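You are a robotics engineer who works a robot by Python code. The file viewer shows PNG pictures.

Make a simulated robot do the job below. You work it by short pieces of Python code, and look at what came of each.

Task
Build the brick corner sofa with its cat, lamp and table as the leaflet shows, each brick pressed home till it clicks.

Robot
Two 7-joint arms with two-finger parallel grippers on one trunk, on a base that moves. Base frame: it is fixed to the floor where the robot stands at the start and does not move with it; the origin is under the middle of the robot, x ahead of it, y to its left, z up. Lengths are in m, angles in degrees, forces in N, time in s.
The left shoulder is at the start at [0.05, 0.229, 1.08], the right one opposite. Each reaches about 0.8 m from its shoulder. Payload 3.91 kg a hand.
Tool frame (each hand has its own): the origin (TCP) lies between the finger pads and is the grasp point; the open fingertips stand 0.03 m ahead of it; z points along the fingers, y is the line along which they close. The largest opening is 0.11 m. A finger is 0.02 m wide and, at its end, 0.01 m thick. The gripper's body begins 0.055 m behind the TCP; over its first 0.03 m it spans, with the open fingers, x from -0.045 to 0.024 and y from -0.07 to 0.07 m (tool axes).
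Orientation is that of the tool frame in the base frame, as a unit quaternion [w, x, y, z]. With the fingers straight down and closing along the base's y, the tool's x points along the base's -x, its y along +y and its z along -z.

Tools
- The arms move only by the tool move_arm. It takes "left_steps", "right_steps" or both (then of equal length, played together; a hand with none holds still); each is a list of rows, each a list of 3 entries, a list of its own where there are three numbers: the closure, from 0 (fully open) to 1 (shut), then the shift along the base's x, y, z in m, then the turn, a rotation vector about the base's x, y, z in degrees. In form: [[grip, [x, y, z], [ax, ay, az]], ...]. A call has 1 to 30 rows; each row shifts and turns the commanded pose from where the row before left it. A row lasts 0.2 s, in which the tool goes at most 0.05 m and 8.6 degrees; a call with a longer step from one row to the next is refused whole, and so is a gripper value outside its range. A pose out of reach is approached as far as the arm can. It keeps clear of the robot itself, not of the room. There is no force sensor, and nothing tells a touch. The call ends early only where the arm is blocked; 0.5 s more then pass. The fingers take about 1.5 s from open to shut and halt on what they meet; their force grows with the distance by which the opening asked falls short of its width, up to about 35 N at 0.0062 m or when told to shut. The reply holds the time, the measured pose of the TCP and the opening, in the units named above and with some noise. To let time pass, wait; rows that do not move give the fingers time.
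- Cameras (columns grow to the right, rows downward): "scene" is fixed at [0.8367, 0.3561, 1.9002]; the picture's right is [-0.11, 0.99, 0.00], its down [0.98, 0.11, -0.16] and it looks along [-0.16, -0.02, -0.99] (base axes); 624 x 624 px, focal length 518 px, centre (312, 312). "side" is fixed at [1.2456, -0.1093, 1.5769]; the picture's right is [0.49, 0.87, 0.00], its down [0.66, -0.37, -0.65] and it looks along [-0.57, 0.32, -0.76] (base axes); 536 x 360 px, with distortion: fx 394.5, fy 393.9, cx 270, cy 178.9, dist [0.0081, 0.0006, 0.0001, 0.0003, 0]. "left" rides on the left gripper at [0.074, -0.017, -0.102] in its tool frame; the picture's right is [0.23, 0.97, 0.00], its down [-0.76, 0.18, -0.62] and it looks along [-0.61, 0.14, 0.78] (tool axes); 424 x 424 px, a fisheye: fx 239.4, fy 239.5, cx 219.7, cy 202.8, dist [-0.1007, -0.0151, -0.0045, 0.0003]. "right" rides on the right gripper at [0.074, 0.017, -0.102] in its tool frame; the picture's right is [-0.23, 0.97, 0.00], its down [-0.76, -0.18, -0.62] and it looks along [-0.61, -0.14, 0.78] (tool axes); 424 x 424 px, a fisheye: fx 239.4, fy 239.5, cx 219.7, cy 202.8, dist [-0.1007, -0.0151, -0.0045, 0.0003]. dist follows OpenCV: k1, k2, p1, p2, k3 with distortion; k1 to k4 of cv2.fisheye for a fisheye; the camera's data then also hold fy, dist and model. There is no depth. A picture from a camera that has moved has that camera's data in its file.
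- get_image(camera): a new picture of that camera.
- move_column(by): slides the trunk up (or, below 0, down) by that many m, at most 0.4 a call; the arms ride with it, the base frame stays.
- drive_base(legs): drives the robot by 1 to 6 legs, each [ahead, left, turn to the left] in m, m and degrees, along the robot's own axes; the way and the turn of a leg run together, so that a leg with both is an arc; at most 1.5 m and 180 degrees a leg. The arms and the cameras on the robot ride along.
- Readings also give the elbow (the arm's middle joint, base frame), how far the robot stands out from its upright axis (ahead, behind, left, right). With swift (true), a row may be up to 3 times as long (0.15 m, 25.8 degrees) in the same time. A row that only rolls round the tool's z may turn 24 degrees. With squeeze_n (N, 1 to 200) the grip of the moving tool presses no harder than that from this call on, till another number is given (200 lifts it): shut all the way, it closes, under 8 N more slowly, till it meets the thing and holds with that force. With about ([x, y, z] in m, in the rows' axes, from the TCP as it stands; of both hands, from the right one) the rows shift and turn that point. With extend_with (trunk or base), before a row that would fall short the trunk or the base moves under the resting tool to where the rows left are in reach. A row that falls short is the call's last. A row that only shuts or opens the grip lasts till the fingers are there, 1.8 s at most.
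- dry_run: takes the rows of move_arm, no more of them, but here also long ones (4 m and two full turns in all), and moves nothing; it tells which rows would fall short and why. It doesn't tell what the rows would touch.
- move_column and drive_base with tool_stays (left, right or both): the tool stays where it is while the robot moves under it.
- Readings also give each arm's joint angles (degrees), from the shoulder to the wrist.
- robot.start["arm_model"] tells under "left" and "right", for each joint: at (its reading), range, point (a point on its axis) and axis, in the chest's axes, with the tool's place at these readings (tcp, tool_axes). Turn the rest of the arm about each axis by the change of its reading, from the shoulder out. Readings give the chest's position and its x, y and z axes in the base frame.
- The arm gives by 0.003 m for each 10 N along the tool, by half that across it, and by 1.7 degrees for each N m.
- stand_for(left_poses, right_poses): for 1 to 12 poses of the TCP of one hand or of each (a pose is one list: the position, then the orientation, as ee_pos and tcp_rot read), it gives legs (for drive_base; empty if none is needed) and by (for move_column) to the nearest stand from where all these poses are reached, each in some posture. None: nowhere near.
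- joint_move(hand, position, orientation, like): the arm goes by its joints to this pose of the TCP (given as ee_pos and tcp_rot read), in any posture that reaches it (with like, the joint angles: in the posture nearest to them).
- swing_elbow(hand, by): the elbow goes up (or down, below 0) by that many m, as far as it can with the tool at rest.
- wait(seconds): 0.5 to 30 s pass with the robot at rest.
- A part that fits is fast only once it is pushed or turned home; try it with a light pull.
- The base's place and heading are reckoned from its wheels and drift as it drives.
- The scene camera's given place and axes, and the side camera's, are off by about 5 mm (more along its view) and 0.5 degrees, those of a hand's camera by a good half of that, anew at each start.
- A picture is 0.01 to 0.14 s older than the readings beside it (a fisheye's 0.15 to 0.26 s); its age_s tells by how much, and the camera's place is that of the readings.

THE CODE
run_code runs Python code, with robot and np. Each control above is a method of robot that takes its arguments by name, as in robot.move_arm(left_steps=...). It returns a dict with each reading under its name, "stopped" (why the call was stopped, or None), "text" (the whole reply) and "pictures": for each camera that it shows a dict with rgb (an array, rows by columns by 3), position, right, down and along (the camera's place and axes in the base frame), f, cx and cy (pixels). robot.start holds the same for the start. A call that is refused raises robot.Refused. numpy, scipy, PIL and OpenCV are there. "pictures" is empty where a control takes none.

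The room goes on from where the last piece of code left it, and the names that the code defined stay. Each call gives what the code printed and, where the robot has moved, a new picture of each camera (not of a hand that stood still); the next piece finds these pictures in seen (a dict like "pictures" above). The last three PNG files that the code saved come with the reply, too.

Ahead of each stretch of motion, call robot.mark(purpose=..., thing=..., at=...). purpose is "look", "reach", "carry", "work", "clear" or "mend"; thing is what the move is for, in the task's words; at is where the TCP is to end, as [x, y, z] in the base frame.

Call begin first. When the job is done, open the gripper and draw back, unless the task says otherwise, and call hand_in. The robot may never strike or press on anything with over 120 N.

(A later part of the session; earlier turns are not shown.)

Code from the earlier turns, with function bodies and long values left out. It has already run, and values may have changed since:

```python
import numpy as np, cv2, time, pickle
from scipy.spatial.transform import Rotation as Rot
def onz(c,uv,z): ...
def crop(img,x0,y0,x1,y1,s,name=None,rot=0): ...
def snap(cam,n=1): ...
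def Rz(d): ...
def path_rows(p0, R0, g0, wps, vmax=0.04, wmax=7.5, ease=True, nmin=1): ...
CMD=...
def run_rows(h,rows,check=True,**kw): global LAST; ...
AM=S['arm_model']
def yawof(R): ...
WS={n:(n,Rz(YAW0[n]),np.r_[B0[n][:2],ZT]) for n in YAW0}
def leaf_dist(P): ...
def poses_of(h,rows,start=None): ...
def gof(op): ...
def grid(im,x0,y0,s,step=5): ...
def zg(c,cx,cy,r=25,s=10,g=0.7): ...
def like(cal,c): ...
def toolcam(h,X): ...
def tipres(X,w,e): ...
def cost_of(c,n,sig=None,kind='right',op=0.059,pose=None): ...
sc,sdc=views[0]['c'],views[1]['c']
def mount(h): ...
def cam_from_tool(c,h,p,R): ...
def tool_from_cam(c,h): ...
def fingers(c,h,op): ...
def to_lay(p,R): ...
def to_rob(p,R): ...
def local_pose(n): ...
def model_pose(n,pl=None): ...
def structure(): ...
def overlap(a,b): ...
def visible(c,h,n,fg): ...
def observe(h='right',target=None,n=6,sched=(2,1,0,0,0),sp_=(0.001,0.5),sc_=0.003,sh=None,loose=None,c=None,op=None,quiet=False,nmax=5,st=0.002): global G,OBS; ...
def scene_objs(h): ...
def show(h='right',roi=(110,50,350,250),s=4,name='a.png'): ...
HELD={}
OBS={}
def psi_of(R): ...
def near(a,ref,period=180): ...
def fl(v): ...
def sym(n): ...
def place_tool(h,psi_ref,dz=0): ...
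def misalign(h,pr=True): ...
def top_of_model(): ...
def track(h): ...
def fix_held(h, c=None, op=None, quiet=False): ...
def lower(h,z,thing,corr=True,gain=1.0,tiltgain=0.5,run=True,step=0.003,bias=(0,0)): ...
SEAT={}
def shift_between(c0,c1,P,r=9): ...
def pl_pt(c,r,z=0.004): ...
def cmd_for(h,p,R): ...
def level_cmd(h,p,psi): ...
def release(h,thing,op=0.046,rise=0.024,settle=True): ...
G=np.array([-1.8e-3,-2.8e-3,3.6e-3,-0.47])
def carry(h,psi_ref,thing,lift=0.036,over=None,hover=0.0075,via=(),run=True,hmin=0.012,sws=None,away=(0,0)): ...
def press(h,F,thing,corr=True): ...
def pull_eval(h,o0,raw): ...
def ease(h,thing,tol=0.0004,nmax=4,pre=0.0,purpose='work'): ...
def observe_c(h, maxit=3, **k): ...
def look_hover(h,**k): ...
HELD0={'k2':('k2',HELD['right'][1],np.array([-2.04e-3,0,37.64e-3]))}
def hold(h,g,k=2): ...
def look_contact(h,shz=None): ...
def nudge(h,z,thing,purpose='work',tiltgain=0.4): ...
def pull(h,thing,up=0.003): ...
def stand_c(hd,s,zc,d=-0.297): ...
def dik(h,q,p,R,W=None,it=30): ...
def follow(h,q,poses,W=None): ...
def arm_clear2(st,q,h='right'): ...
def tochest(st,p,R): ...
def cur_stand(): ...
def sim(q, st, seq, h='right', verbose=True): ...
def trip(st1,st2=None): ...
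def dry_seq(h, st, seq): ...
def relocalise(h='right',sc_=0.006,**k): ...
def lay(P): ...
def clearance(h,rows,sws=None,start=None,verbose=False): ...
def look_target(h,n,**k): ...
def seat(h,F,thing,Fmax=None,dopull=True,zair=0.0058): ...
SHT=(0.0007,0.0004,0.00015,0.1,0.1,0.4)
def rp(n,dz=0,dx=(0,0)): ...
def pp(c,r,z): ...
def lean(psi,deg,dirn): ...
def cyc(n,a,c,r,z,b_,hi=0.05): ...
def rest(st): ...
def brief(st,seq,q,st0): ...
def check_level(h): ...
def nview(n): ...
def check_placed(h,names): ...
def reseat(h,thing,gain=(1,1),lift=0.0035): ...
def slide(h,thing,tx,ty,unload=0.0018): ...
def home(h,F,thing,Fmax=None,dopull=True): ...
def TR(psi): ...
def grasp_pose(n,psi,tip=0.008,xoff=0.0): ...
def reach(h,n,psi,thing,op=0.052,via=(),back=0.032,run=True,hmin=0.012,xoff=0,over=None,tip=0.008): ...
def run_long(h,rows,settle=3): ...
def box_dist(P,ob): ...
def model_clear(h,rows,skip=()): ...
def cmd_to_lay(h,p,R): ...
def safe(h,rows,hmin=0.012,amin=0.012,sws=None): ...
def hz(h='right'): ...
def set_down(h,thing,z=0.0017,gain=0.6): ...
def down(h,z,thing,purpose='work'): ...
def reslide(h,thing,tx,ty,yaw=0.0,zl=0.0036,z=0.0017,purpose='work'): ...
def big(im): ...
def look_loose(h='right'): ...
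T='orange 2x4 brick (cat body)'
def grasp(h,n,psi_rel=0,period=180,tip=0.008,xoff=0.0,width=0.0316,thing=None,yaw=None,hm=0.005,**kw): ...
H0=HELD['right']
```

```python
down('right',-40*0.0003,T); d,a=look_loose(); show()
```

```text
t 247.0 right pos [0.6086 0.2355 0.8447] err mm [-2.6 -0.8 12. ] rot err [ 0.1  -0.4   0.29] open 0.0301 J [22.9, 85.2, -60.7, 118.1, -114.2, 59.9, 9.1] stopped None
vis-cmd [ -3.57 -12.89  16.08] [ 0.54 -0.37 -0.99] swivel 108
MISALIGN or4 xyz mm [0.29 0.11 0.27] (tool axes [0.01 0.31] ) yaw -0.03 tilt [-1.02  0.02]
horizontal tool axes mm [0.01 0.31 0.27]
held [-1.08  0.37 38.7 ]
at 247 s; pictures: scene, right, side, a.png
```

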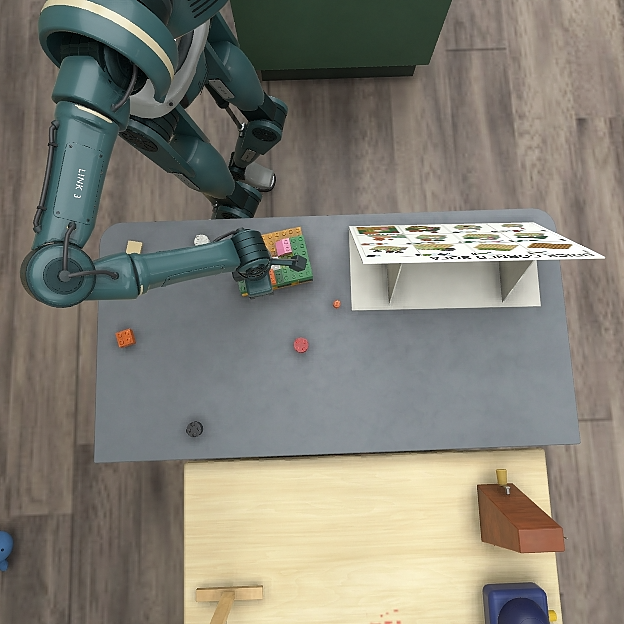

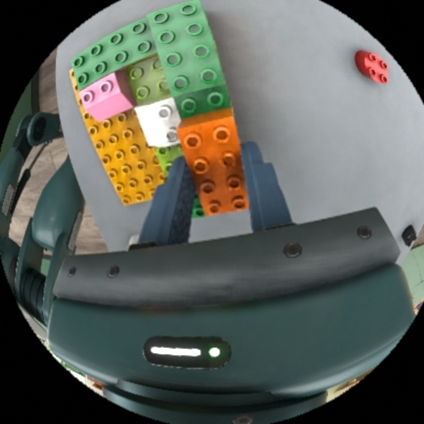

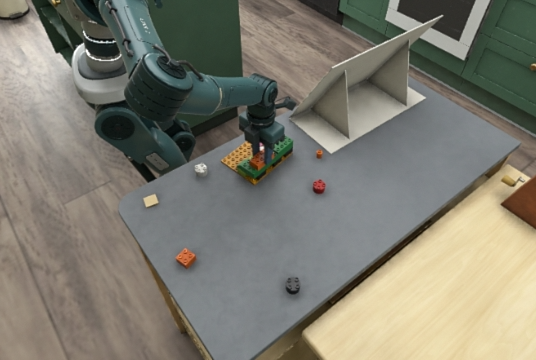

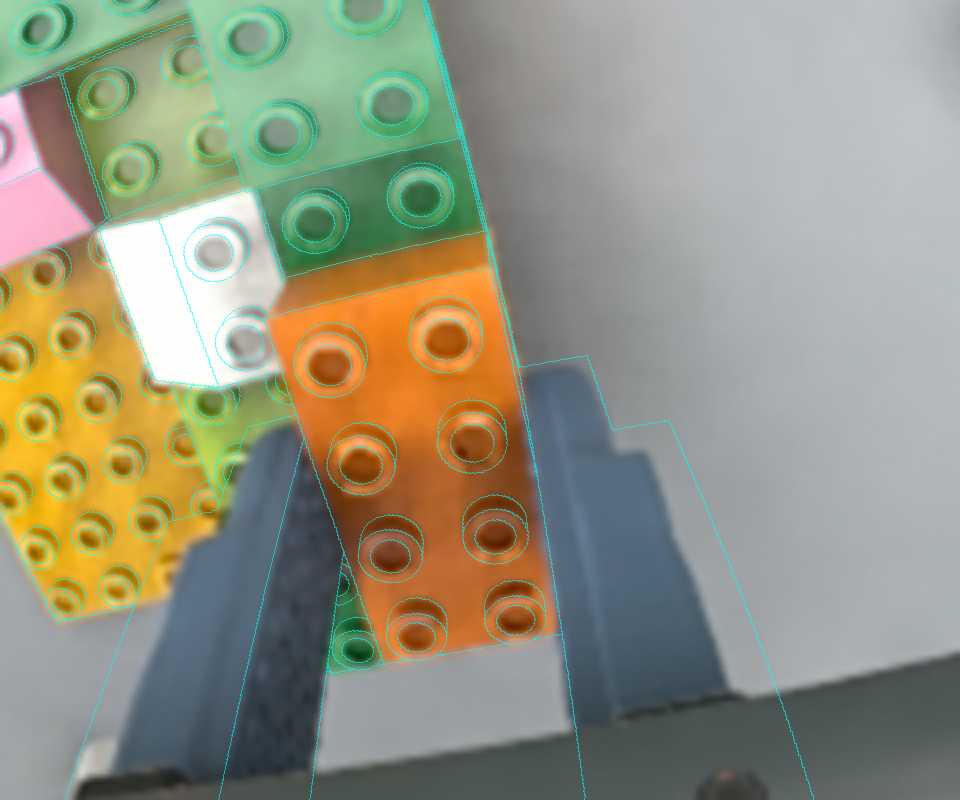

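```python
gap=pull('right',T,0.0035)
assert gap<0.0007
r=release('right',T,op=0.044,rise=0.026)
check_placed('right',['or4','gplate'])
print(cur_stand()); print(cyc('or2',-65,8,1,0.058,-73)); print(AM['right']['lim'] if 'right' in AM else AM['lim'])
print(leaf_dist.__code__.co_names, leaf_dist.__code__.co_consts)
```

```text
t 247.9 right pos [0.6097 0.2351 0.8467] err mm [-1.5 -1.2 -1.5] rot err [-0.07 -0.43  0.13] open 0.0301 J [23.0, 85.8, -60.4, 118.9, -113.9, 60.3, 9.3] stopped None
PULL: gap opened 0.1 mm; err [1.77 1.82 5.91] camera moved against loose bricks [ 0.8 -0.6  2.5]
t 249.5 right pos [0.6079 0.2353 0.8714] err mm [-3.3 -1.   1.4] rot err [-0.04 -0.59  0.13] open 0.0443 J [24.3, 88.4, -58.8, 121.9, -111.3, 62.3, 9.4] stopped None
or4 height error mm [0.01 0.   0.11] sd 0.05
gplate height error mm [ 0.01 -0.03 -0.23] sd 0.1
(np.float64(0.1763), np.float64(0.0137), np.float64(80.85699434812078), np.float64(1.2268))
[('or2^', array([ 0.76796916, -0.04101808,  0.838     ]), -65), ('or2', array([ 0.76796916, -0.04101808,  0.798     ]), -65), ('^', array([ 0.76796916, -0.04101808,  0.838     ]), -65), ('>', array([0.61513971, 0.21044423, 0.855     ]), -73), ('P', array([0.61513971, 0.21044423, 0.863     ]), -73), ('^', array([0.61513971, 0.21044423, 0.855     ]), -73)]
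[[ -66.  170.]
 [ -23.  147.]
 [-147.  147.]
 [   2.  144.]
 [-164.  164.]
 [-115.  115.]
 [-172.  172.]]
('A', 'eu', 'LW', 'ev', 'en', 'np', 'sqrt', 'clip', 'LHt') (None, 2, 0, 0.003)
at 250 s; pictures: scene, right, side
```

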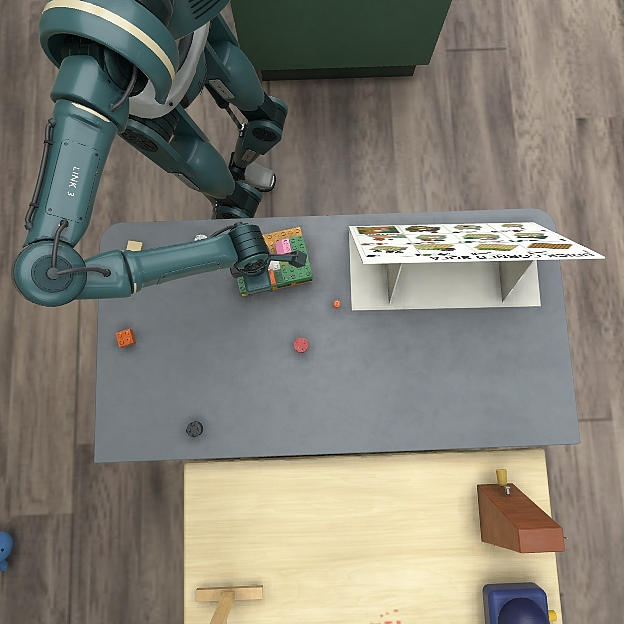

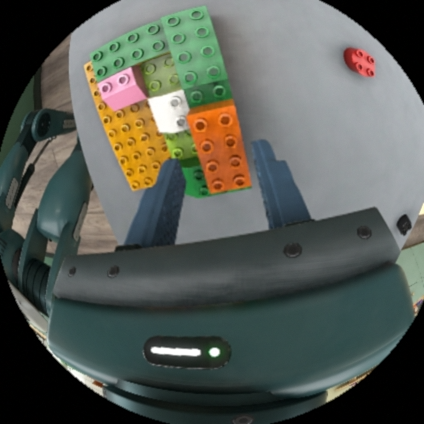

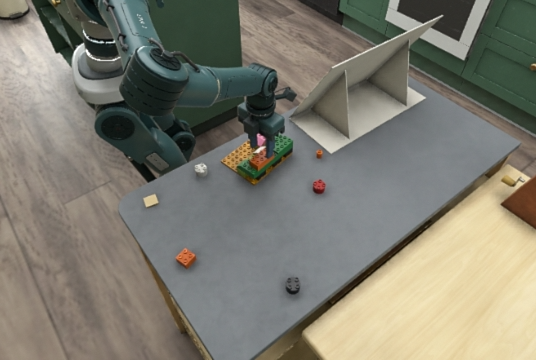

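```python
S=snap('scene',4); S2=dict(sc); S2['rgb']=S['rgb']
crop(S['rgb'],280,210,420,360,6,'a.png')
for uv in [(352,309),(350,226),(389,302),(390,264)]: print(uv,np.round(onz(S2,np.array(uv,float),0.765),3))
for LEAN in (10,15,20):
  for psi in (-150,-163,-180,-195):
    via1=[((0.665,0.27,0.875),-120)]
    try:
        rows=reach('right','or1',psi,'x',run=False,op=0.036,via=via1,tip=0.0075,hmin=-1,over=0.08)
        p,Rt=grasp_pose('or1',psi,0.0075); pc,Rc=level_cmd('right',p,psi)
        pe,Re,ge=poses_of('right',rows)[-1]; rows2=rows+path_rows(pe,Re,ge,[(pc,Rc,ge)],nmin=3)
        print('LEAN',LEAN,'psi',psi,end=' '); clearance('right',rows2,verbose=True)
    except Exception as e: print(LEAN,psi,e)
LEAN=0
```

```text
(352, 309) [0.641 0.427 0.765]
(350, 226) [0.451 0.404 0.765]
(389, 302) [0.616 0.507 0.765]
(390, 264) [0.529 0.502 0.765]
clear hand 16 arm 41 rows 14
psi -70 -> -150
LEAN 10 psi -150 hand [ 85  85  89  98 110 106 104  82  58  38  24  18  16  17  18  23  26] arm [165 157 149 141 135 131 129 107  83  63  49  43  41  42  43  48  51] margin 24 q end [  41   50  -54   67 -107   79   58] sw 77
clear hand 22 arm 47 rows 15
psi -70 -> -163
LEAN 10 psi -163 hand [ 85  85  90 100 109 105 101  85  69  55  42  32  24  22  22  23  27  30] arm [164 157 148 140 134 130 126 110  94  80  67  57  49  47  47  48  52  55] margin 24 q end [  40   51  -54   68 -105   77   71] sw 78
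clear hand 28 arm 53 rows 17
psi -70 -> -180
LEAN 10 psi -180 hand [ 85  85  90 100 109 105 102  92  82  73  63  55  47  39  32  28  28  29
  32  35] arm [164 156 148 140 134 130 127 117 107  98  89  80  72  64  57  53  53  54
  57  60] margin 24 q end [  38   53  -53   71 -105   74   88] sw 79
clear hand 31 arm 56 rows 19
psi -70 -> -195
LEAN 10 psi -195 hand [ 85  85  90  99 109 105 103  96  89  83  76  69  64  58  52  44  36  32
  31  32  35  37] arm [164 157 148 140 134 130 128 121 114 108 102  96  89  83  77  69  61  57
  56  57  60  62] margin 24 q end [  36   55  -53   74 -105   71  104] sw 81
clear hand 34 arm 57 rows 14
psi -70 -> -150
LEAN 15 psi -150 hand [ 84  83  87  97 102  97  96  78  59  45  37  34  34  36  36  39  41] arm [163 154 143 134 127 122 121 103  84  70  62  59  58  57  58  60  62] margin 24 q end [  43   47  -54   60 -103   83   53] sw 76
clear hand 41 arm 66 rows 16
psi -70 -> -163
LEAN 15 psi -163 hand [ 84  83  87  96 103  98  96  88  76  66  57  51  45  42  41  42  42  45
  47] arm [164 154 144 135 128 123 121 113 101  91  83  76  70  67  66  67  67  68
  70] margin 24 q end [  41   50  -53   62 -101   79   66] sw 77
clear hand 48 arm 73 rows 18
psi -70 -> -180
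LEAN 15 psi -180 hand [ 84  83  87  96 102  98  96  91  85  79  73  67  64  61  55  50  48  48
  49  50  52] arm [163 154 144 135 127 123 121 116 110 104  99  95  90  86  80  75  73  73
  74  75  77] margin 24 q end [ 38  52 -52  66 -99  74  83] sw 79
clear hand 53 arm 78 rows 19
psi -70 -> -195
LEAN 15 psi -195 hand [ 84  83  88  98 101  97  96  92  88  85  80  76  73  73  68  63  56  53
  53  53  54  56] arm [163 153 142 133 126 122 121 117 113 110 108 105 101  98  93  88  81  78
  78  78  79  81] margin 25 q end [ 36  55 -52  71 -98  69  99] sw 81
clear hand 52 arm 70 rows 14
psi -70 -> -150
LEAN 20 psi -150 hand [84 82 86 96 94 89 89 76 62 53 52 52 53 56 55 57 58] arm [162 151 138 127 119 114 114 101  87  80  77  73  71  70  69  70  71] margin 22 q end [  45   45  -54   52 -100   86   48] sw 75
clear hand 60 arm 83 rows 16
psi -70 -> -163
LEAN 20 psi -163 hand [84 82 85 95 95 90 89 84 77 71 64 63 62 60 61 62 62 63 64] arm [162 151 139 128 120 115 114 109 102  96  92  89  87  85  83  83  83  83
  83] margin 25 q end [ 43  47 -52  55 -97  82  60] sw 76
clear hand 69 arm 94 rows 18
psi -70 -> -180
LEAN 20 psi -180 hand [84 82 86 95 95 90 89 87 85 83 78 75 74 76 73 70 69 70 69 70 71] arm [162 151 139 128 120 115 114 112 110 108 107 105 104 101  98  95  94  95
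  94  94  95] margin 25 q end [ 39  51 -51  61 -93  76  77] sw 79
clear hand 74 arm 99 rows 20
psi -70 -> -195
LEAN 20 psi -195 hand [84 82 86 95 95 90 89 89 89 89 87 84 83 83 84 83 78 76 74 74 74 74 74] arm [162 151 139 128 120 115 114 114 114 114 115 115 115 114 112 110 105 101
  99  99  99  99  99] margin 25 q end [ 35  55 -51  67 -92  69  93] sw 82
at 250 s; pictures: a.png
```

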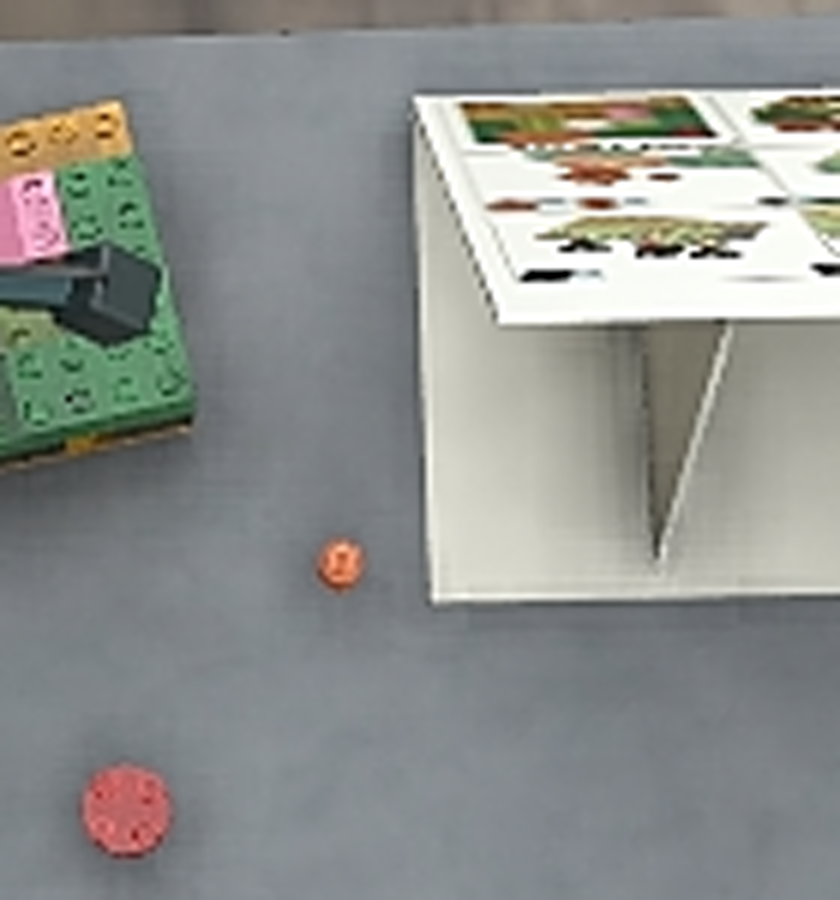

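```python
LEAN=15; T='small round orange brick (cat tail)'
via1=[((0.655,0.275,0.875),-120)]
rows=reach('right','or1',-163,T,run=False,op=0.036,via=via1,tip=0.0075,over=0.08,back=0.03)
mf,_=model_clear('right',rows); clearance('right',rows,verbose=True); tx=robot.dry_run(right_steps=rows[:30])['text']; print(tx)
assert mf>0.008 and 'every' in tx
r=reach('right','or1',-163,T,op=0.036,via=via1,tip=0.0075,over=0.08,back=0.03); look_target('right','or1',st=0.003); show()
```

```text
clear hand 40 arm 65 rows 16
psi -70 -> -163
fingers to bricks [12, 12, 12, 13, 14, 16, 19, 27, 38, 44, 50, 56, 50, 34, 24, 19]
hand [84 82 84 91 97 91 87 78 68 60 53 48 44 40 41 42] arm [163 153 141 131 122 116 112 103  93  85  78  73  69  65  66  67] margin 24 q end [  43   52  -52   65 -100   83   67] sw 77
every row is in reach
clear hand 40 arm 65 rows 16
psi -70 -> -163
t 253.4 right pos [0.6474 0.4059 0.8263] err mm [-2.3 -3.4 -0.1] rot err [-0.21  0.45  0.21] open 0.0363 J [41.9, 52.2, -51.4, 66.2, -99.8, 83.0, 66.9] stopped None
vis-cmd [ -1.32 -14.55   4.95] [-0.16  0.15 -1.05] swivel 77
target in tool [ 4.8 -1.9 67.4] yaw -1.4 psi -162.9
at 253 s; pictures: scene, right, side, a.png
```

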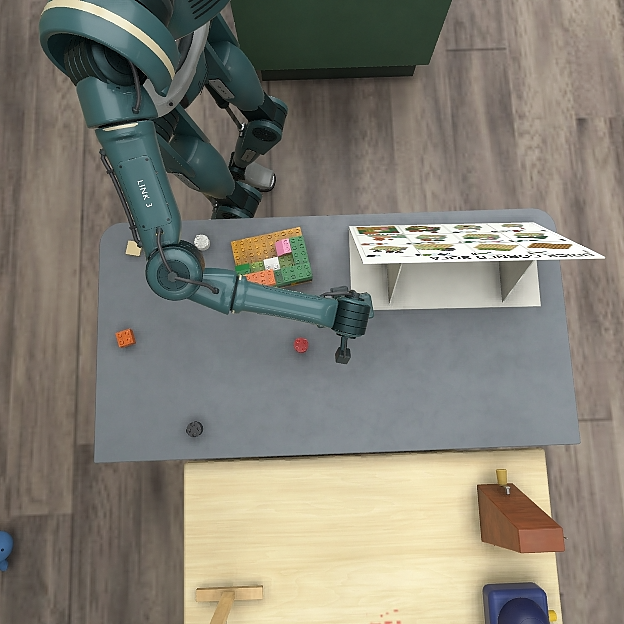

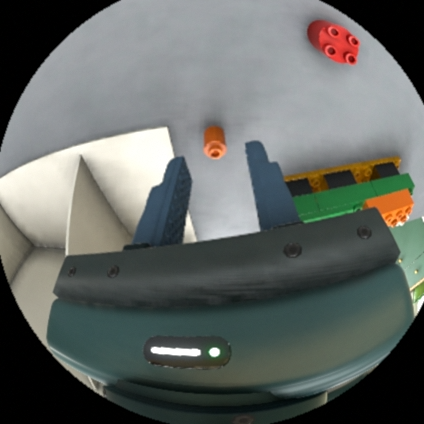

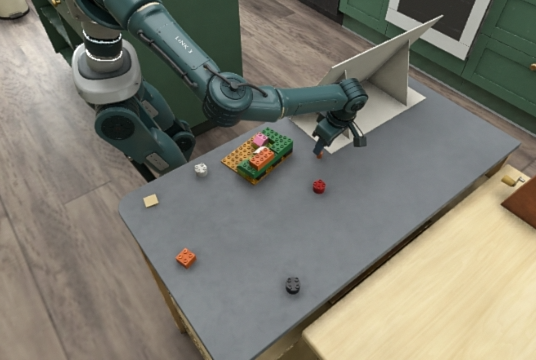

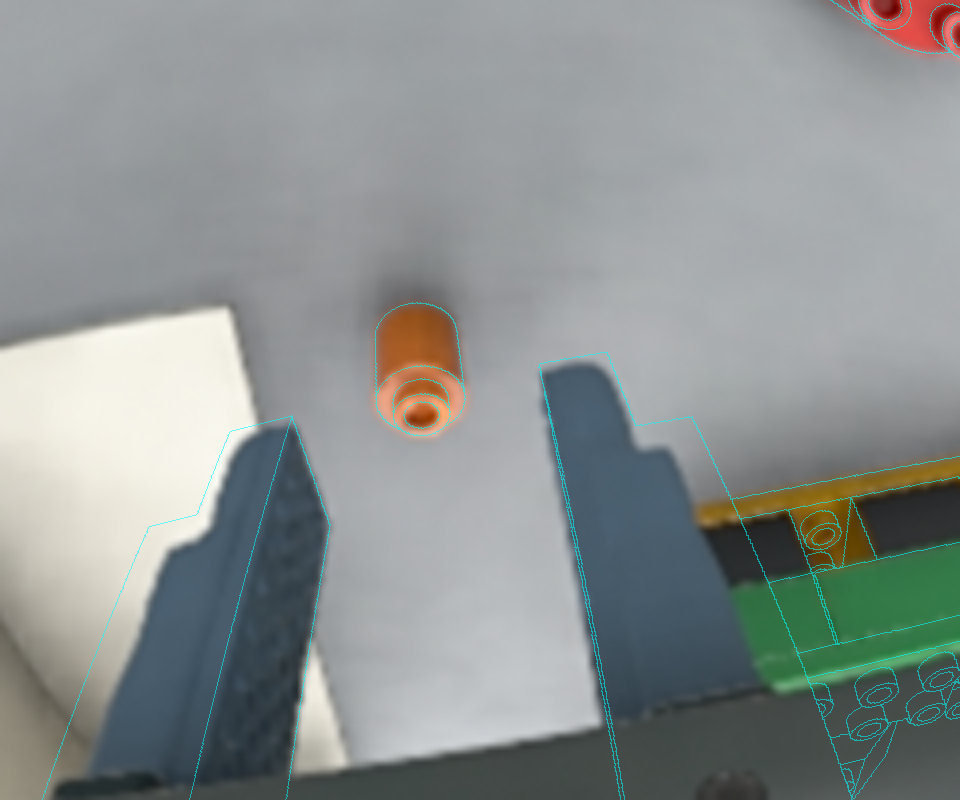

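```python
WS['or1']=('or1',Rz(yawof(WS['plate'][1])-90),WS['or1'][2])
r=grasp('right','or1',tip=0.008,xoff=-0.001,width=0.0155,thing=T); fix_held('right',quiet=True); track('right'); show()
rows=carry('right',-163,T,lift=0.05,hover=0.0075,run=False,via=[((0.645,0.345,0.876),-163)])
model_clear('right',rows); clearance('right',rows,verbose=True); print(robot.dry_run(right_steps=rows[:30])['text'])
```

```text
clear hand 42 arm 66 rows 6
t 255.4 right pos [0.6413 0.4068 0.7975] err mm [-1.8 -2.4  0.5] rot err [-0.16  0.28  0.32] open 0.0143 J [41.5, 49.8, -52.8, 63.0, -100.6, 80.8, 64.0] stopped None
HELD or1 [ 1.48  0.24 37.01] [-1.739e+02  1.513e+01 -1.200e-01] brick moved [-0.32  0.32]
vis-cmd [ -0.26 -13.43   4.28] [ 0.06  0.16 -1.03] swivel 77
clear hand 32 arm 57 rows 10
psi -160 -> -155
fingers to bricks [62, 62, 60, 51, 51, 35, 26, 22, 14, 8]
held to bricks [67, 67, 64, 48, 46, 34, 21, 17, 9, 3]
hand [ 43  36  32  45  58  72  94 104 107 106] arm [ 66  61  57  70  91 103 122 131 132 131] margin 29 q end [ 24  82 -51 110 -91  70  77] sw 101
every row is in reach
at 255 s; pictures: scene, right, side, a.png
```

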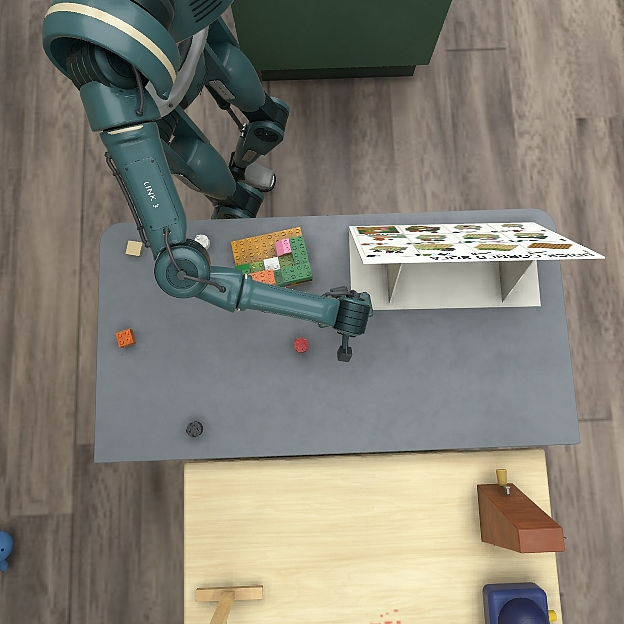

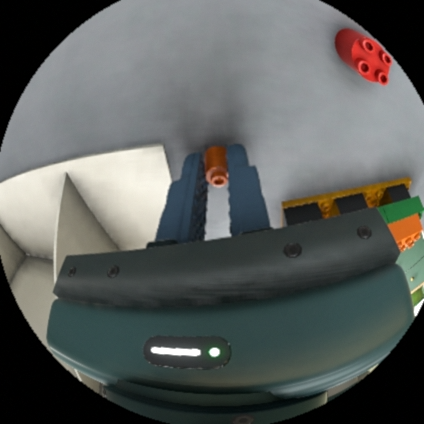

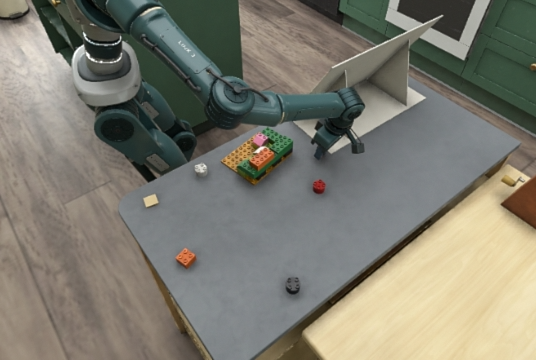

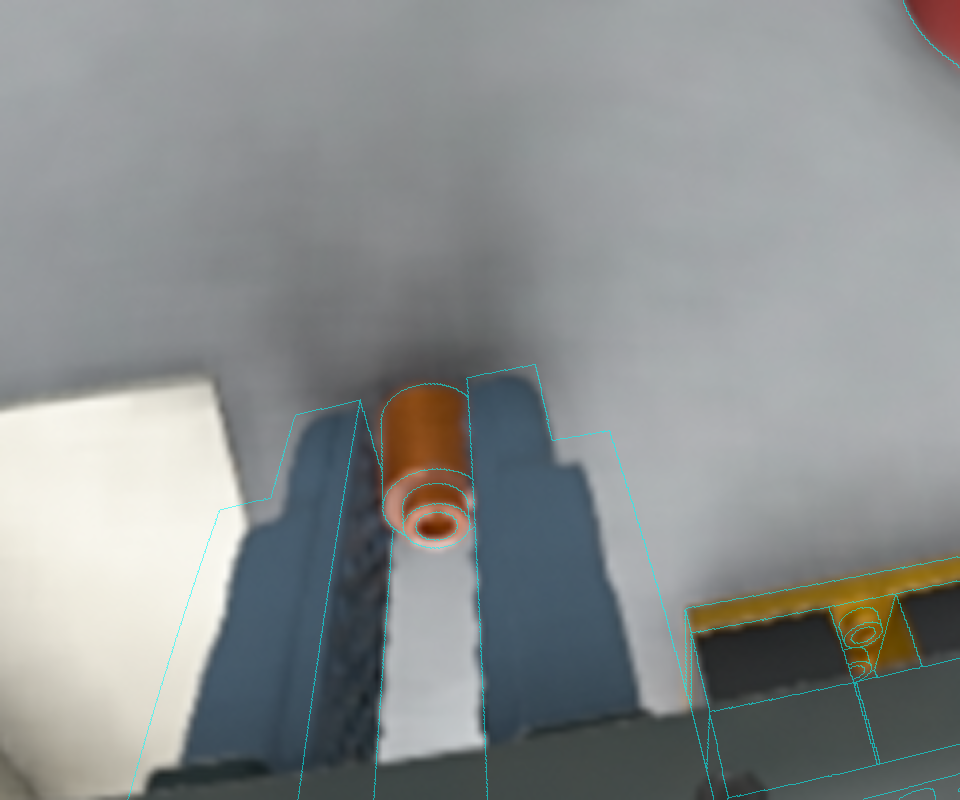

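```python
def unyaw(h,psi):
    n,Rl,tl=HELD[h]; Rw=TR(psi)@Rl; a=near(yawof(WS['plate'][1])-yawof(Rw),0,90); HELD[h]=(n,Rl@Rz(a),tl)
unyaw('right',yawof(WS['plate'][1])-270)
SHT0=SHT; SHT=(0.0005,0.0004,0.0001,0.3,0.3,0.01)
v2=[((0.642,0.365,0.868),-161)]
rows=carry('right',-163,T,lift=0.02,hover=0.0075,run=False,via=v2)
mf,mb=model_clear('right',rows); clearance('right',rows,verbose=True); tx=robot.dry_run(right_steps=rows[:30])['text']; print(tx)
assert 'every' in tx and mf>0.005
r=carry('right',-163,T,lift=0.02,hover=0.0075,via=v2)
d,a=look_hover('right'); hz(); print(np.round(HELD['right'][2]*1e3,2)); show()
```

```text
clear hand 36 arm 61 rows 9
psi -160 -> -161
fingers to bricks [62, 55, 48, 49, 39, 26, 22, 14, 8]
held to bricks [67, 59, 46, 44, 34, 21, 17, 10, 3]
hand [ 42  36  42  46  66  95 108 112 112] arm [ 66  61  67  80  99 125 136 138 137] margin 31 q end [ 23  84 -51 110 -90  67  82] sw 102
every row is in reach
clear hand 36 arm 61 rows 9
psi -160 -> -161
t 257.9 right pos [0.6003 0.2542 0.8672] err mm [-2.8 -2.7 -1.4] rot err [-0.03  0.17  0.27] open 0.0143 J [22.4, 83.6, -50.9, 110.4, -90.1, 67.3, 81.9] stopped None
vis-cmd [ -4.1  -13.     2.57] [-0.05  0.08 -1.05] swivel 103
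MISALIGN or1 xyz mm [-1.9  -0.87  5.99] (tool axes [-3.56  0.2 ] ) yaw -0.23 tilt [ 0.34 -1.23]
horizontal tool axes mm [-2.08  0.2   5.99]
[ 1.49 -0.38 37.02]
at 258 s; pictures: scene, right, side, a.png
```

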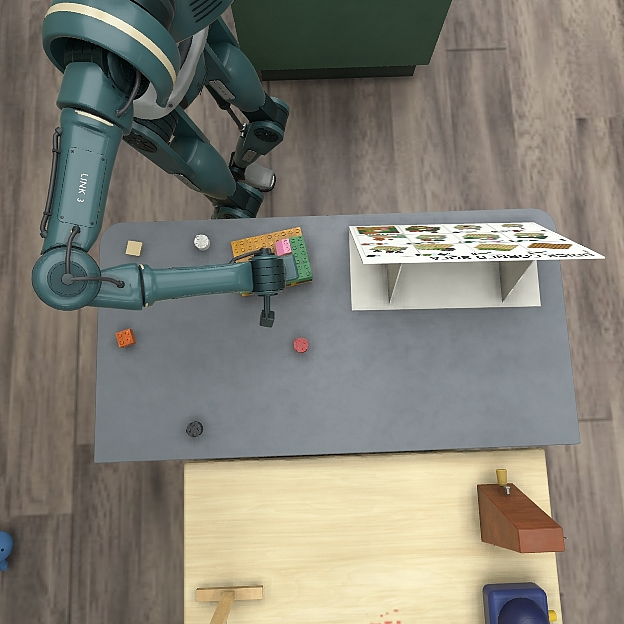

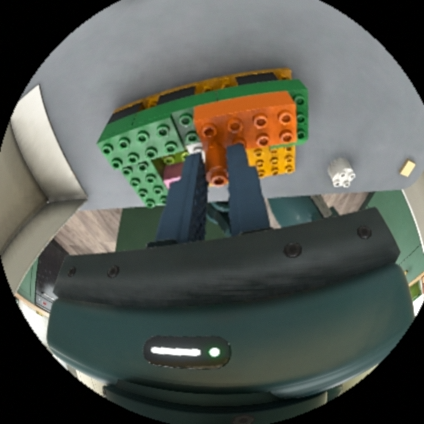

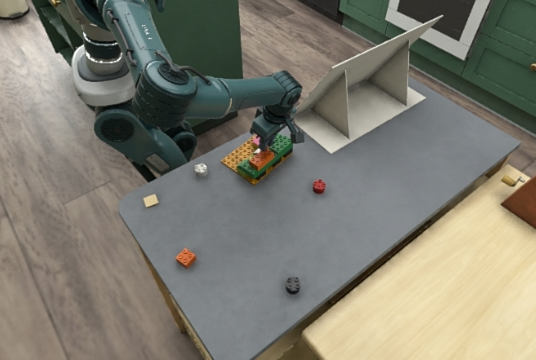

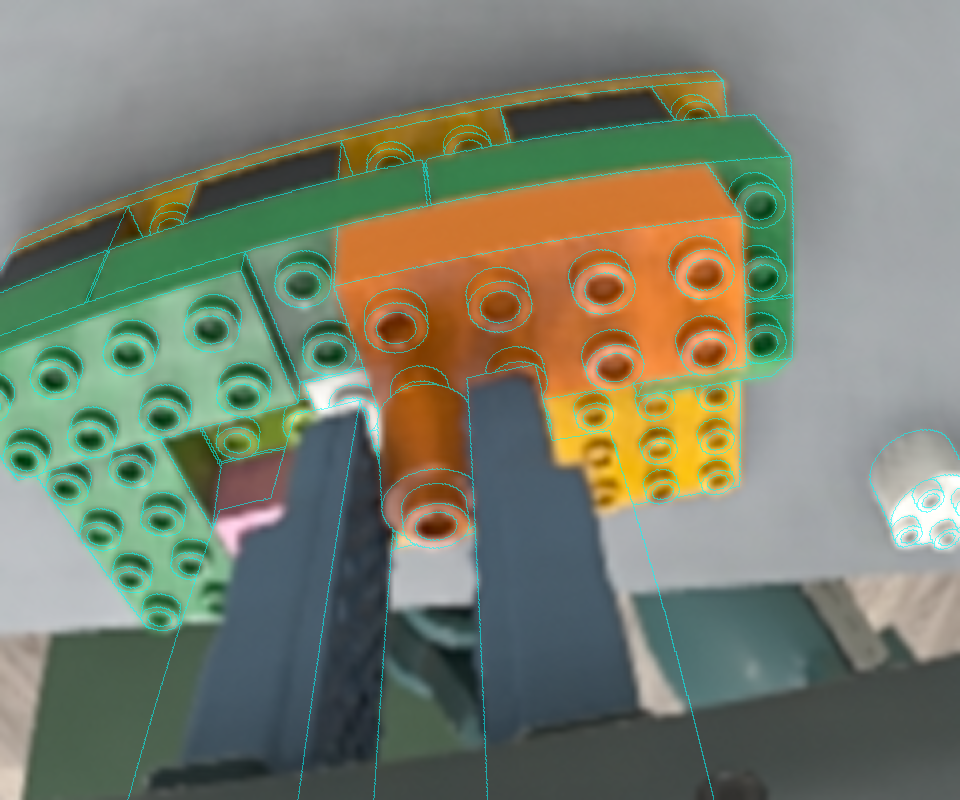

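```python
psi0=yawof(WS['plate'][1])-270
HELD['right']=('or1',TR(psi0).T@Rz(yawof(WS['plate'][1])),np.array([0.00148,0.00005,0.03701]))
SHT=(0.00003,0.00001,0.00003,0.01,0.02,0.01)
d,a=look_hover('right'); hz()
def nudge(h,z,thing,purpose='work',tiltgain=0.4,gain=1.0):
    o=OBS[h]; n,Rl,tl=HELD[h]; d,a=misalign(h,False); p0,R0,g=CMD[h]; Rw=o['R']@Rl
    rv=np.cross(Rw[:,2],[0,0,1])*tiltgain+[0,0,-np.radians(a)]; dR=Rot.from_rotvec(rv).as_matrix(); arm=o['R']@tl
    lat=Rz(-G[3])@(-(d*gain+dR@arm-arm)*[1,1,0]); k=max(1,int(np.ceil(np.linalg.norm(lat+[0,0,z-d[2]])/0.003)))
    rows=[[g,fl((lat+[0,0,z-d[2]])/k),fl(np.degrees(rv)/k)]]*k+hold(h,g); SEAT[h]=p0+lat-[0,0,d[2]]
    robot.mark(purpose=purpose,thing=thing,at=fl(SEAT[h])); run_rows(h,rows,check=False); return look_contact(h)
d,a=nudge('right',0.0055,T,gain=0.9,tiltgain=0); hz(); show(roi=(160,100,280,200),s=8)
```

```text
vis-cmd [ -4.07 -13.06   2.56] [-0.03  0.05 -1.07] swivel 103
MISALIGN or1 xyz mm [-1.79 -1.28  6.  ] (tool axes [-3.59  0.63] ) yaw -17.7 tilt [ 23.63 -21.86]
horizontal tool axes mm [-2.11  0.63  6.  ]
Traceback (most recent call last):
  File "code130", line 11, in <module>
    d,a=nudge('right',0.0055,T,gain=0.9,tiltgain=0); hz(); show(roi=(160,100,280,200),s=8)
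        ~~~~~^^^^^^^^^^^^^^^^^^^^^^^^^^^^^^^^^^^^^^
  File "code130", line 10, in nudge
    robot.mark(purpose=purpose,thing=thing,at=fl(SEAT[h])); run_rows(h,rows,check=False); return look_contact(h)
                                                            ~~~~~~~~^^^^^^^^^^^^^^^^^^^^
  File "code7", line 18, in run_rows
    r=robot.move_arm(**{h+'_steps':rows},**kw); apply_rows(h,rows); LAST=r
Refused: row 1 steps farther than a row can; nothing moved
at 258 s; pictures: scene, side
```

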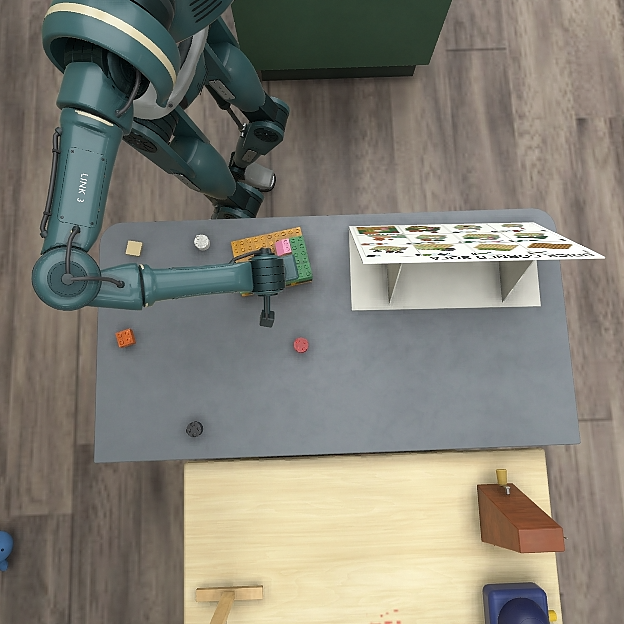

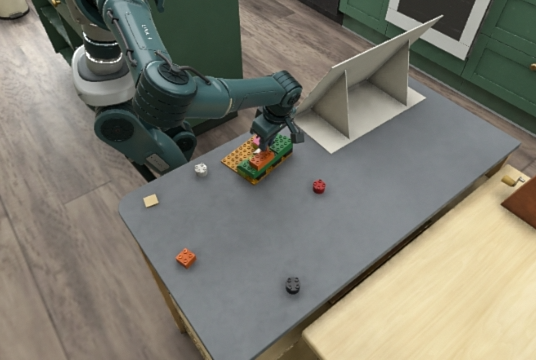

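```python
HELD['right']=('or1',TR(psi0).T@Rz(yawof(WS['plate'][1])),np.array([0.00148,0.00005,0.03701])); HELD0['or1']=HELD['right']
_nudge=nudge
def nudge(h,z,thing,**k):
    d,a=misalign(h,False); o=OBS[h]; tl=np.degrees(np.linalg.norm((o['R']@HELD[h][1])[:2,2]))
    assert np.linalg.norm(d[:2])<0.007 and abs(a)<5 and tl<4, (d,a,tl)
    return _nudge(h,z,thing,**k)
d,a=look_hover('right'); hz(); print(np.round(HELD['right'][2]*1e3,2)); show(roi=(160,100,280,200),s=8)
```

```text
vis-cmd [ -4.02 -13.     2.57] [-0.05  0.08 -1.07] swivel 103
MISALIGN or1 xyz mm [-1.77 -1.28  6.01] (tool axes [-3.58  0.64] ) yaw 0.14 tilt [0.08 0.05]
horizontal tool axes mm [-2.09  0.63  6.01]
[ 1.48  0.05 37.01]
at 258 s; pictures: a.png
```

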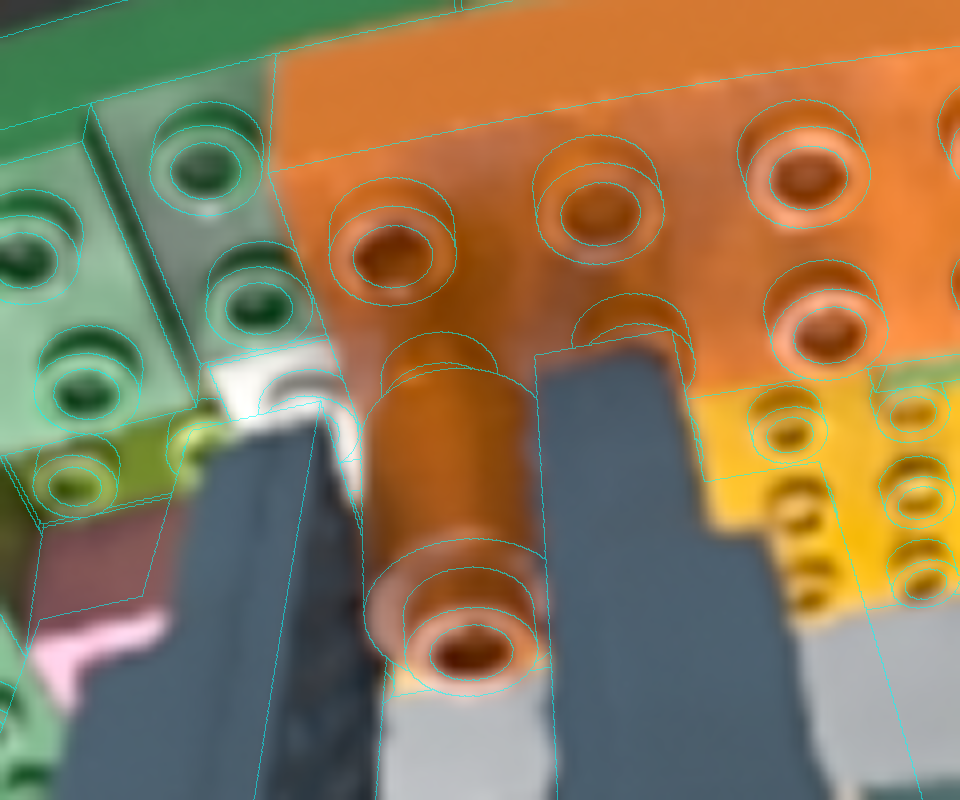

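```python
d,a=nudge('right',0.0056,T,gain=0.9,tiltgain=0); hz()
if np.linalg.norm(d[:2])<0.0012:
    d,a=set_down('right',T,gain=0.7,z=0.0025); hz()
show(roi=(160,100,280,200),s=8)
```

```text
t 258.6 right pos [0.6029 0.2548 0.8679] err mm [-1.8 -3.3 -0.2] rot err [-0.03  0.17  0.41] open 0.0143 J [22.5, 83.4, -50.8, 109.8, -89.9, 67.5, 81.4] stopped None
vis-cmd [ -3.04 -12.8    2.99] [-0.13  0.09 -0.98] swivel 102
MISALIGN or1 xyz mm [ 0.61 -0.27  6.03] (tool axes [-1.11  0.46] ) yaw 0.13 tilt [0.09 0.13]
horizontal tool axes mm [0.49 0.45 6.03]
t 259.5 right pos [0.6032 0.2563 0.8654] err mm [-1.1 -2.   0.8] rot err [-0.03  0.17  0.41] open 0.0143 J [22.5, 82.9, -50.9, 109.5, -90.2, 67.6, 81.4] stopped None
vis-cmd [ -3.38 -12.09   4.37] [-0.14 -0.02 -1.03] swivel 102
MISALIGN or1 xyz mm [-0.11  0.94  3.86] (tool axes [-0.81 -0.92] ) yaw 0.19 tilt [-0.02  0.14]
horizontal tool axes mm [ 0.2  -0.93  3.86]
at 260 s; pictures: scene, side, a.png
```

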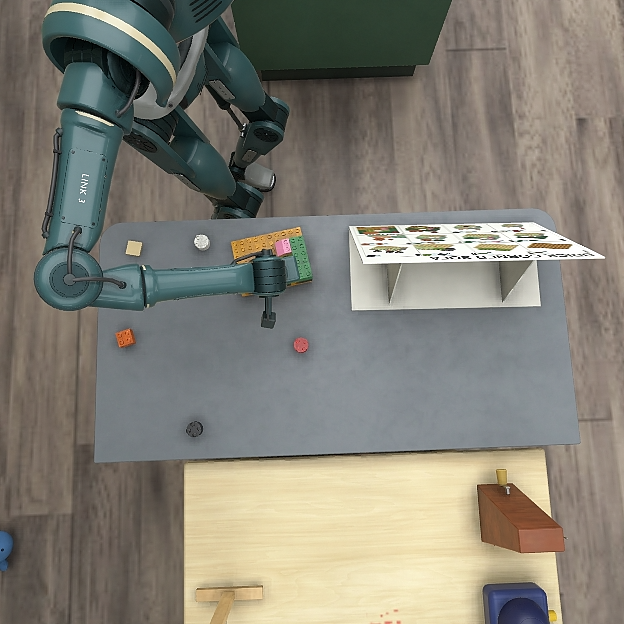

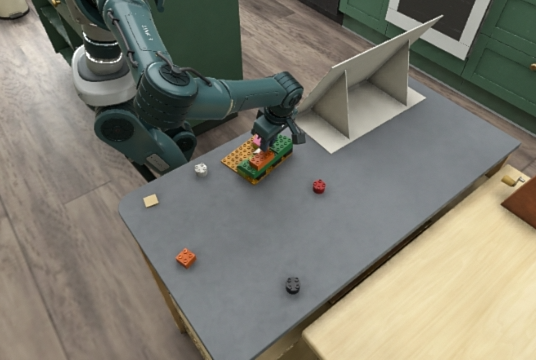

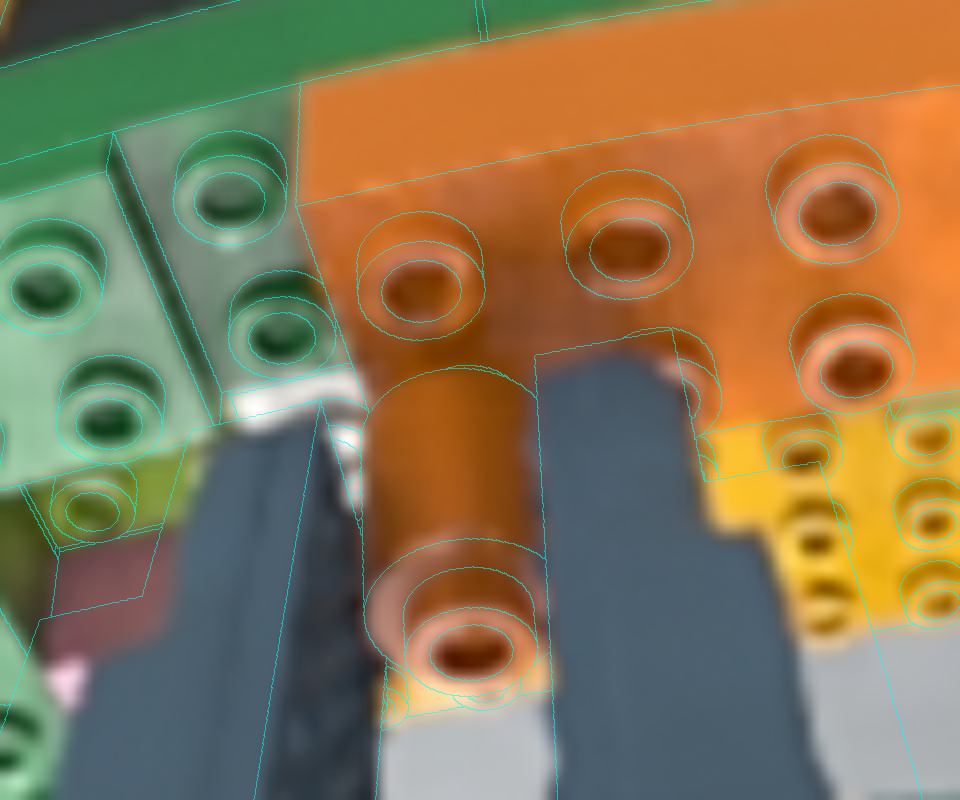

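```python
d,a=reslide('right',T,-0.00015,0.00095,zl=0.0036,z=0.0024); hz()
```

```text
t 260.8 right pos [0.6035 0.2551 0.8639] err mm [-1.  -2.2 -0.6] rot err [0.05 0.3  0.28] open 0.0143 J [22.3, 83.3, -50.9, 109.8, -90.1, 67.1, 81.4] stopped None
vis-cmd [ -3.51 -12.62   4.4 ] [ 0.06  0.07 -1.03] swivel 102
MISALIGN or1 xyz mm [ 0.12 -0.45  3.79] (tool axes [-1.01  0.46] ) yaw 0.14 tilt [ 0.06 -0.06]
horizontal tool axes mm [-0.03  0.46  3.79]
at 261 s; pictures: scene, side
```

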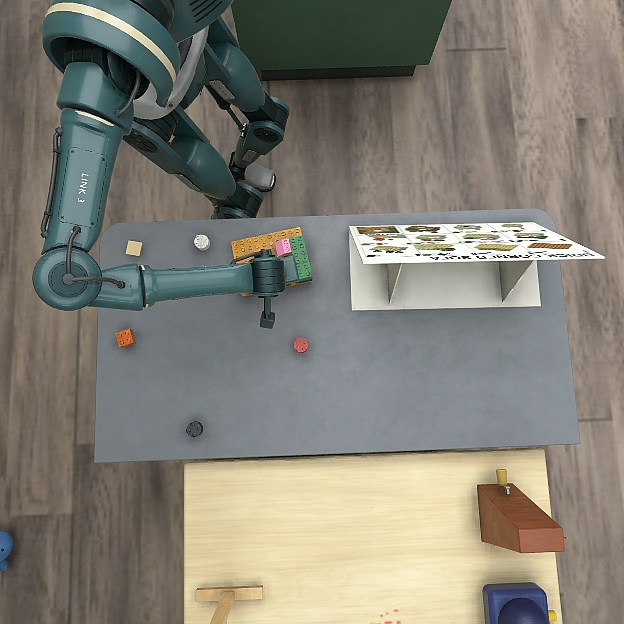

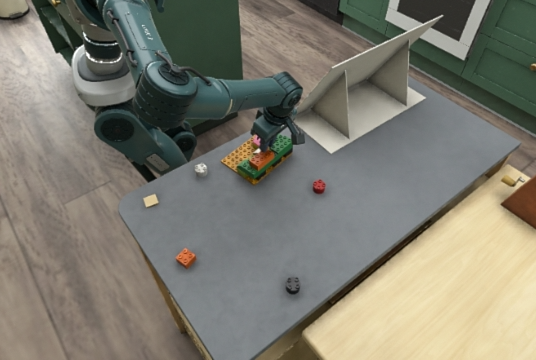

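```python
def feel(h,thing,tx,ty,dz=0.0):
    p0,R0,g=CMD[h]; ps=psi_of(R0); lat=Rz(ps)@[-tx,ty,0]; SEAT[h]=SEAT[h]+lat
    rows=[[g,fl((lat+[0,0,dz])/2),[0,0,0]]]*2+hold(h,g)
    robot.mark(purpose='work',thing=thing,at=fl(SEAT[h])); run_rows(h,rows,check=False); return look_contact(h)
d,a=feel('right',T,0.0,-0.0007); hz()
```

```text
t 261.7 right pos [0.6035 0.2552 0.8639] err mm [-0.7 -2.8 -0.6] rot err [-0.03  0.17  0.41] open 0.0143 J [22.3, 83.2, -50.9, 109.7, -90.1, 67.2, 81.4] stopped None
vis-cmd [ -3.28 -13.23   4.41] [-0.01  0.06 -0.96] swivel 102
MISALIGN or1 xyz mm [ 0.12 -0.49  3.8 ] (tool axes [-1.03  0.5 ] ) yaw 0.15 tilt [0.06 0.01]
horizontal tool axes mm [-0.04  0.5   3.8 ]
at 262 s; pictures: scene, side
```

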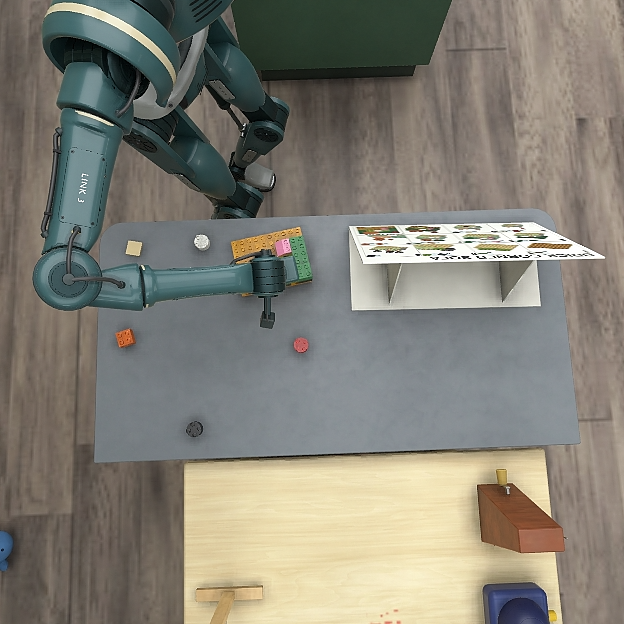

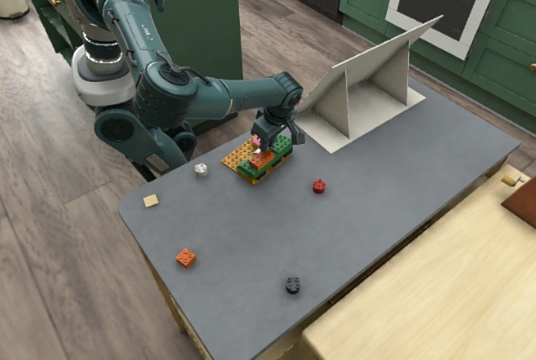

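```python
d,a=feel('right',T,0.0,-0.0007); hz(); print(np.round(WS['plate'][2],4))
```

```text
t 262.6 right pos [0.6034 0.2555 0.8639] err mm [-0.6 -3.1 -0.6] rot err [-0.14  0.15  0.42] open 0.0143 J [22.4, 83.0, -50.9, 109.6, -90.1, 67.6, 81.4] stopped None
vis-cmd [ -3.09 -13.49   4.4 ] [-0.18  0.09 -0.86] swivel 102
MISALIGN or1 xyz mm [ 0.09 -0.33  3.81] (tool axes [-1.02  0.35] ) yaw 0.2 tilt [0.09 0.17]
horizontal tool axes mm [-0.02  0.34  3.81]
[0.5526 0.2373 0.765 ]
at 263 s; pictures: scene, side
```

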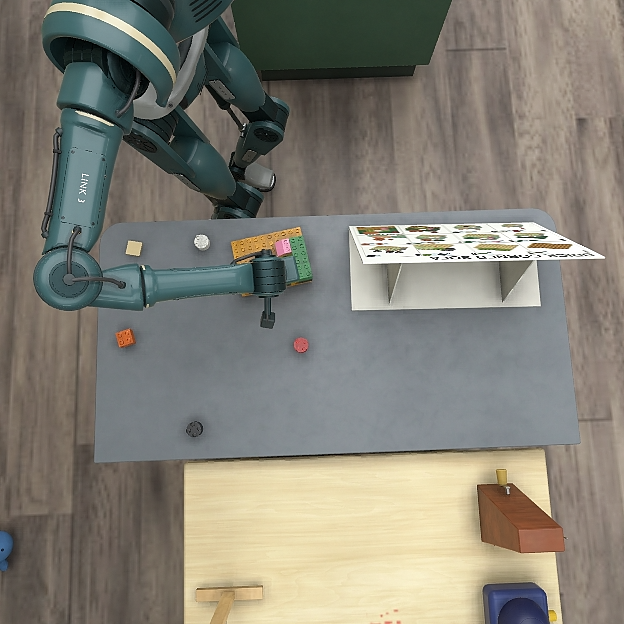

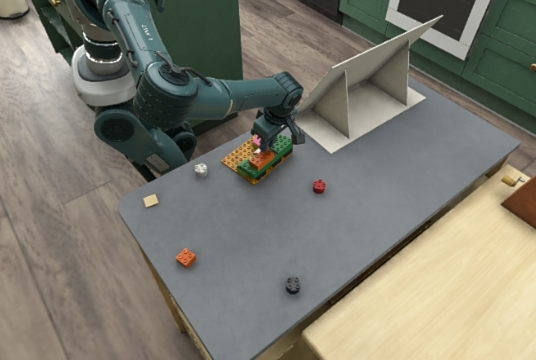

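```python
SEAT['right']=SEAT['right']+Rz(psi_of(CMD['right'][1]))@[0,0.0004,0]
down('right',-11*0.0003,T); d,a=look_contact('right'); hz(); show(roi=(160,100,280,200),s=8)
```

```text
t 263.6 right pos [0.603  0.2557 0.8602] err mm [-1.1 -2.6  1.4] rot err [-0.04  0.28  0.4 ] open 0.0143 J [22.1, 82.6, -51.1, 109.1, -90.4, 67.1, 81.1] stopped None
vis-cmd [ -2.9  -12.96  10.02] [-0.09  0.35 -0.85] swivel 102
MISALIGN or1 xyz mm [ 0.06 -0.17  3.77] (tool axes [-0.99  0.18] ) yaw 0.25 tilt [0.35 0.09]
horizontal tool axes mm [0.   0.18 3.77]
at 264 s; pictures: scene, right, side, a.png
```

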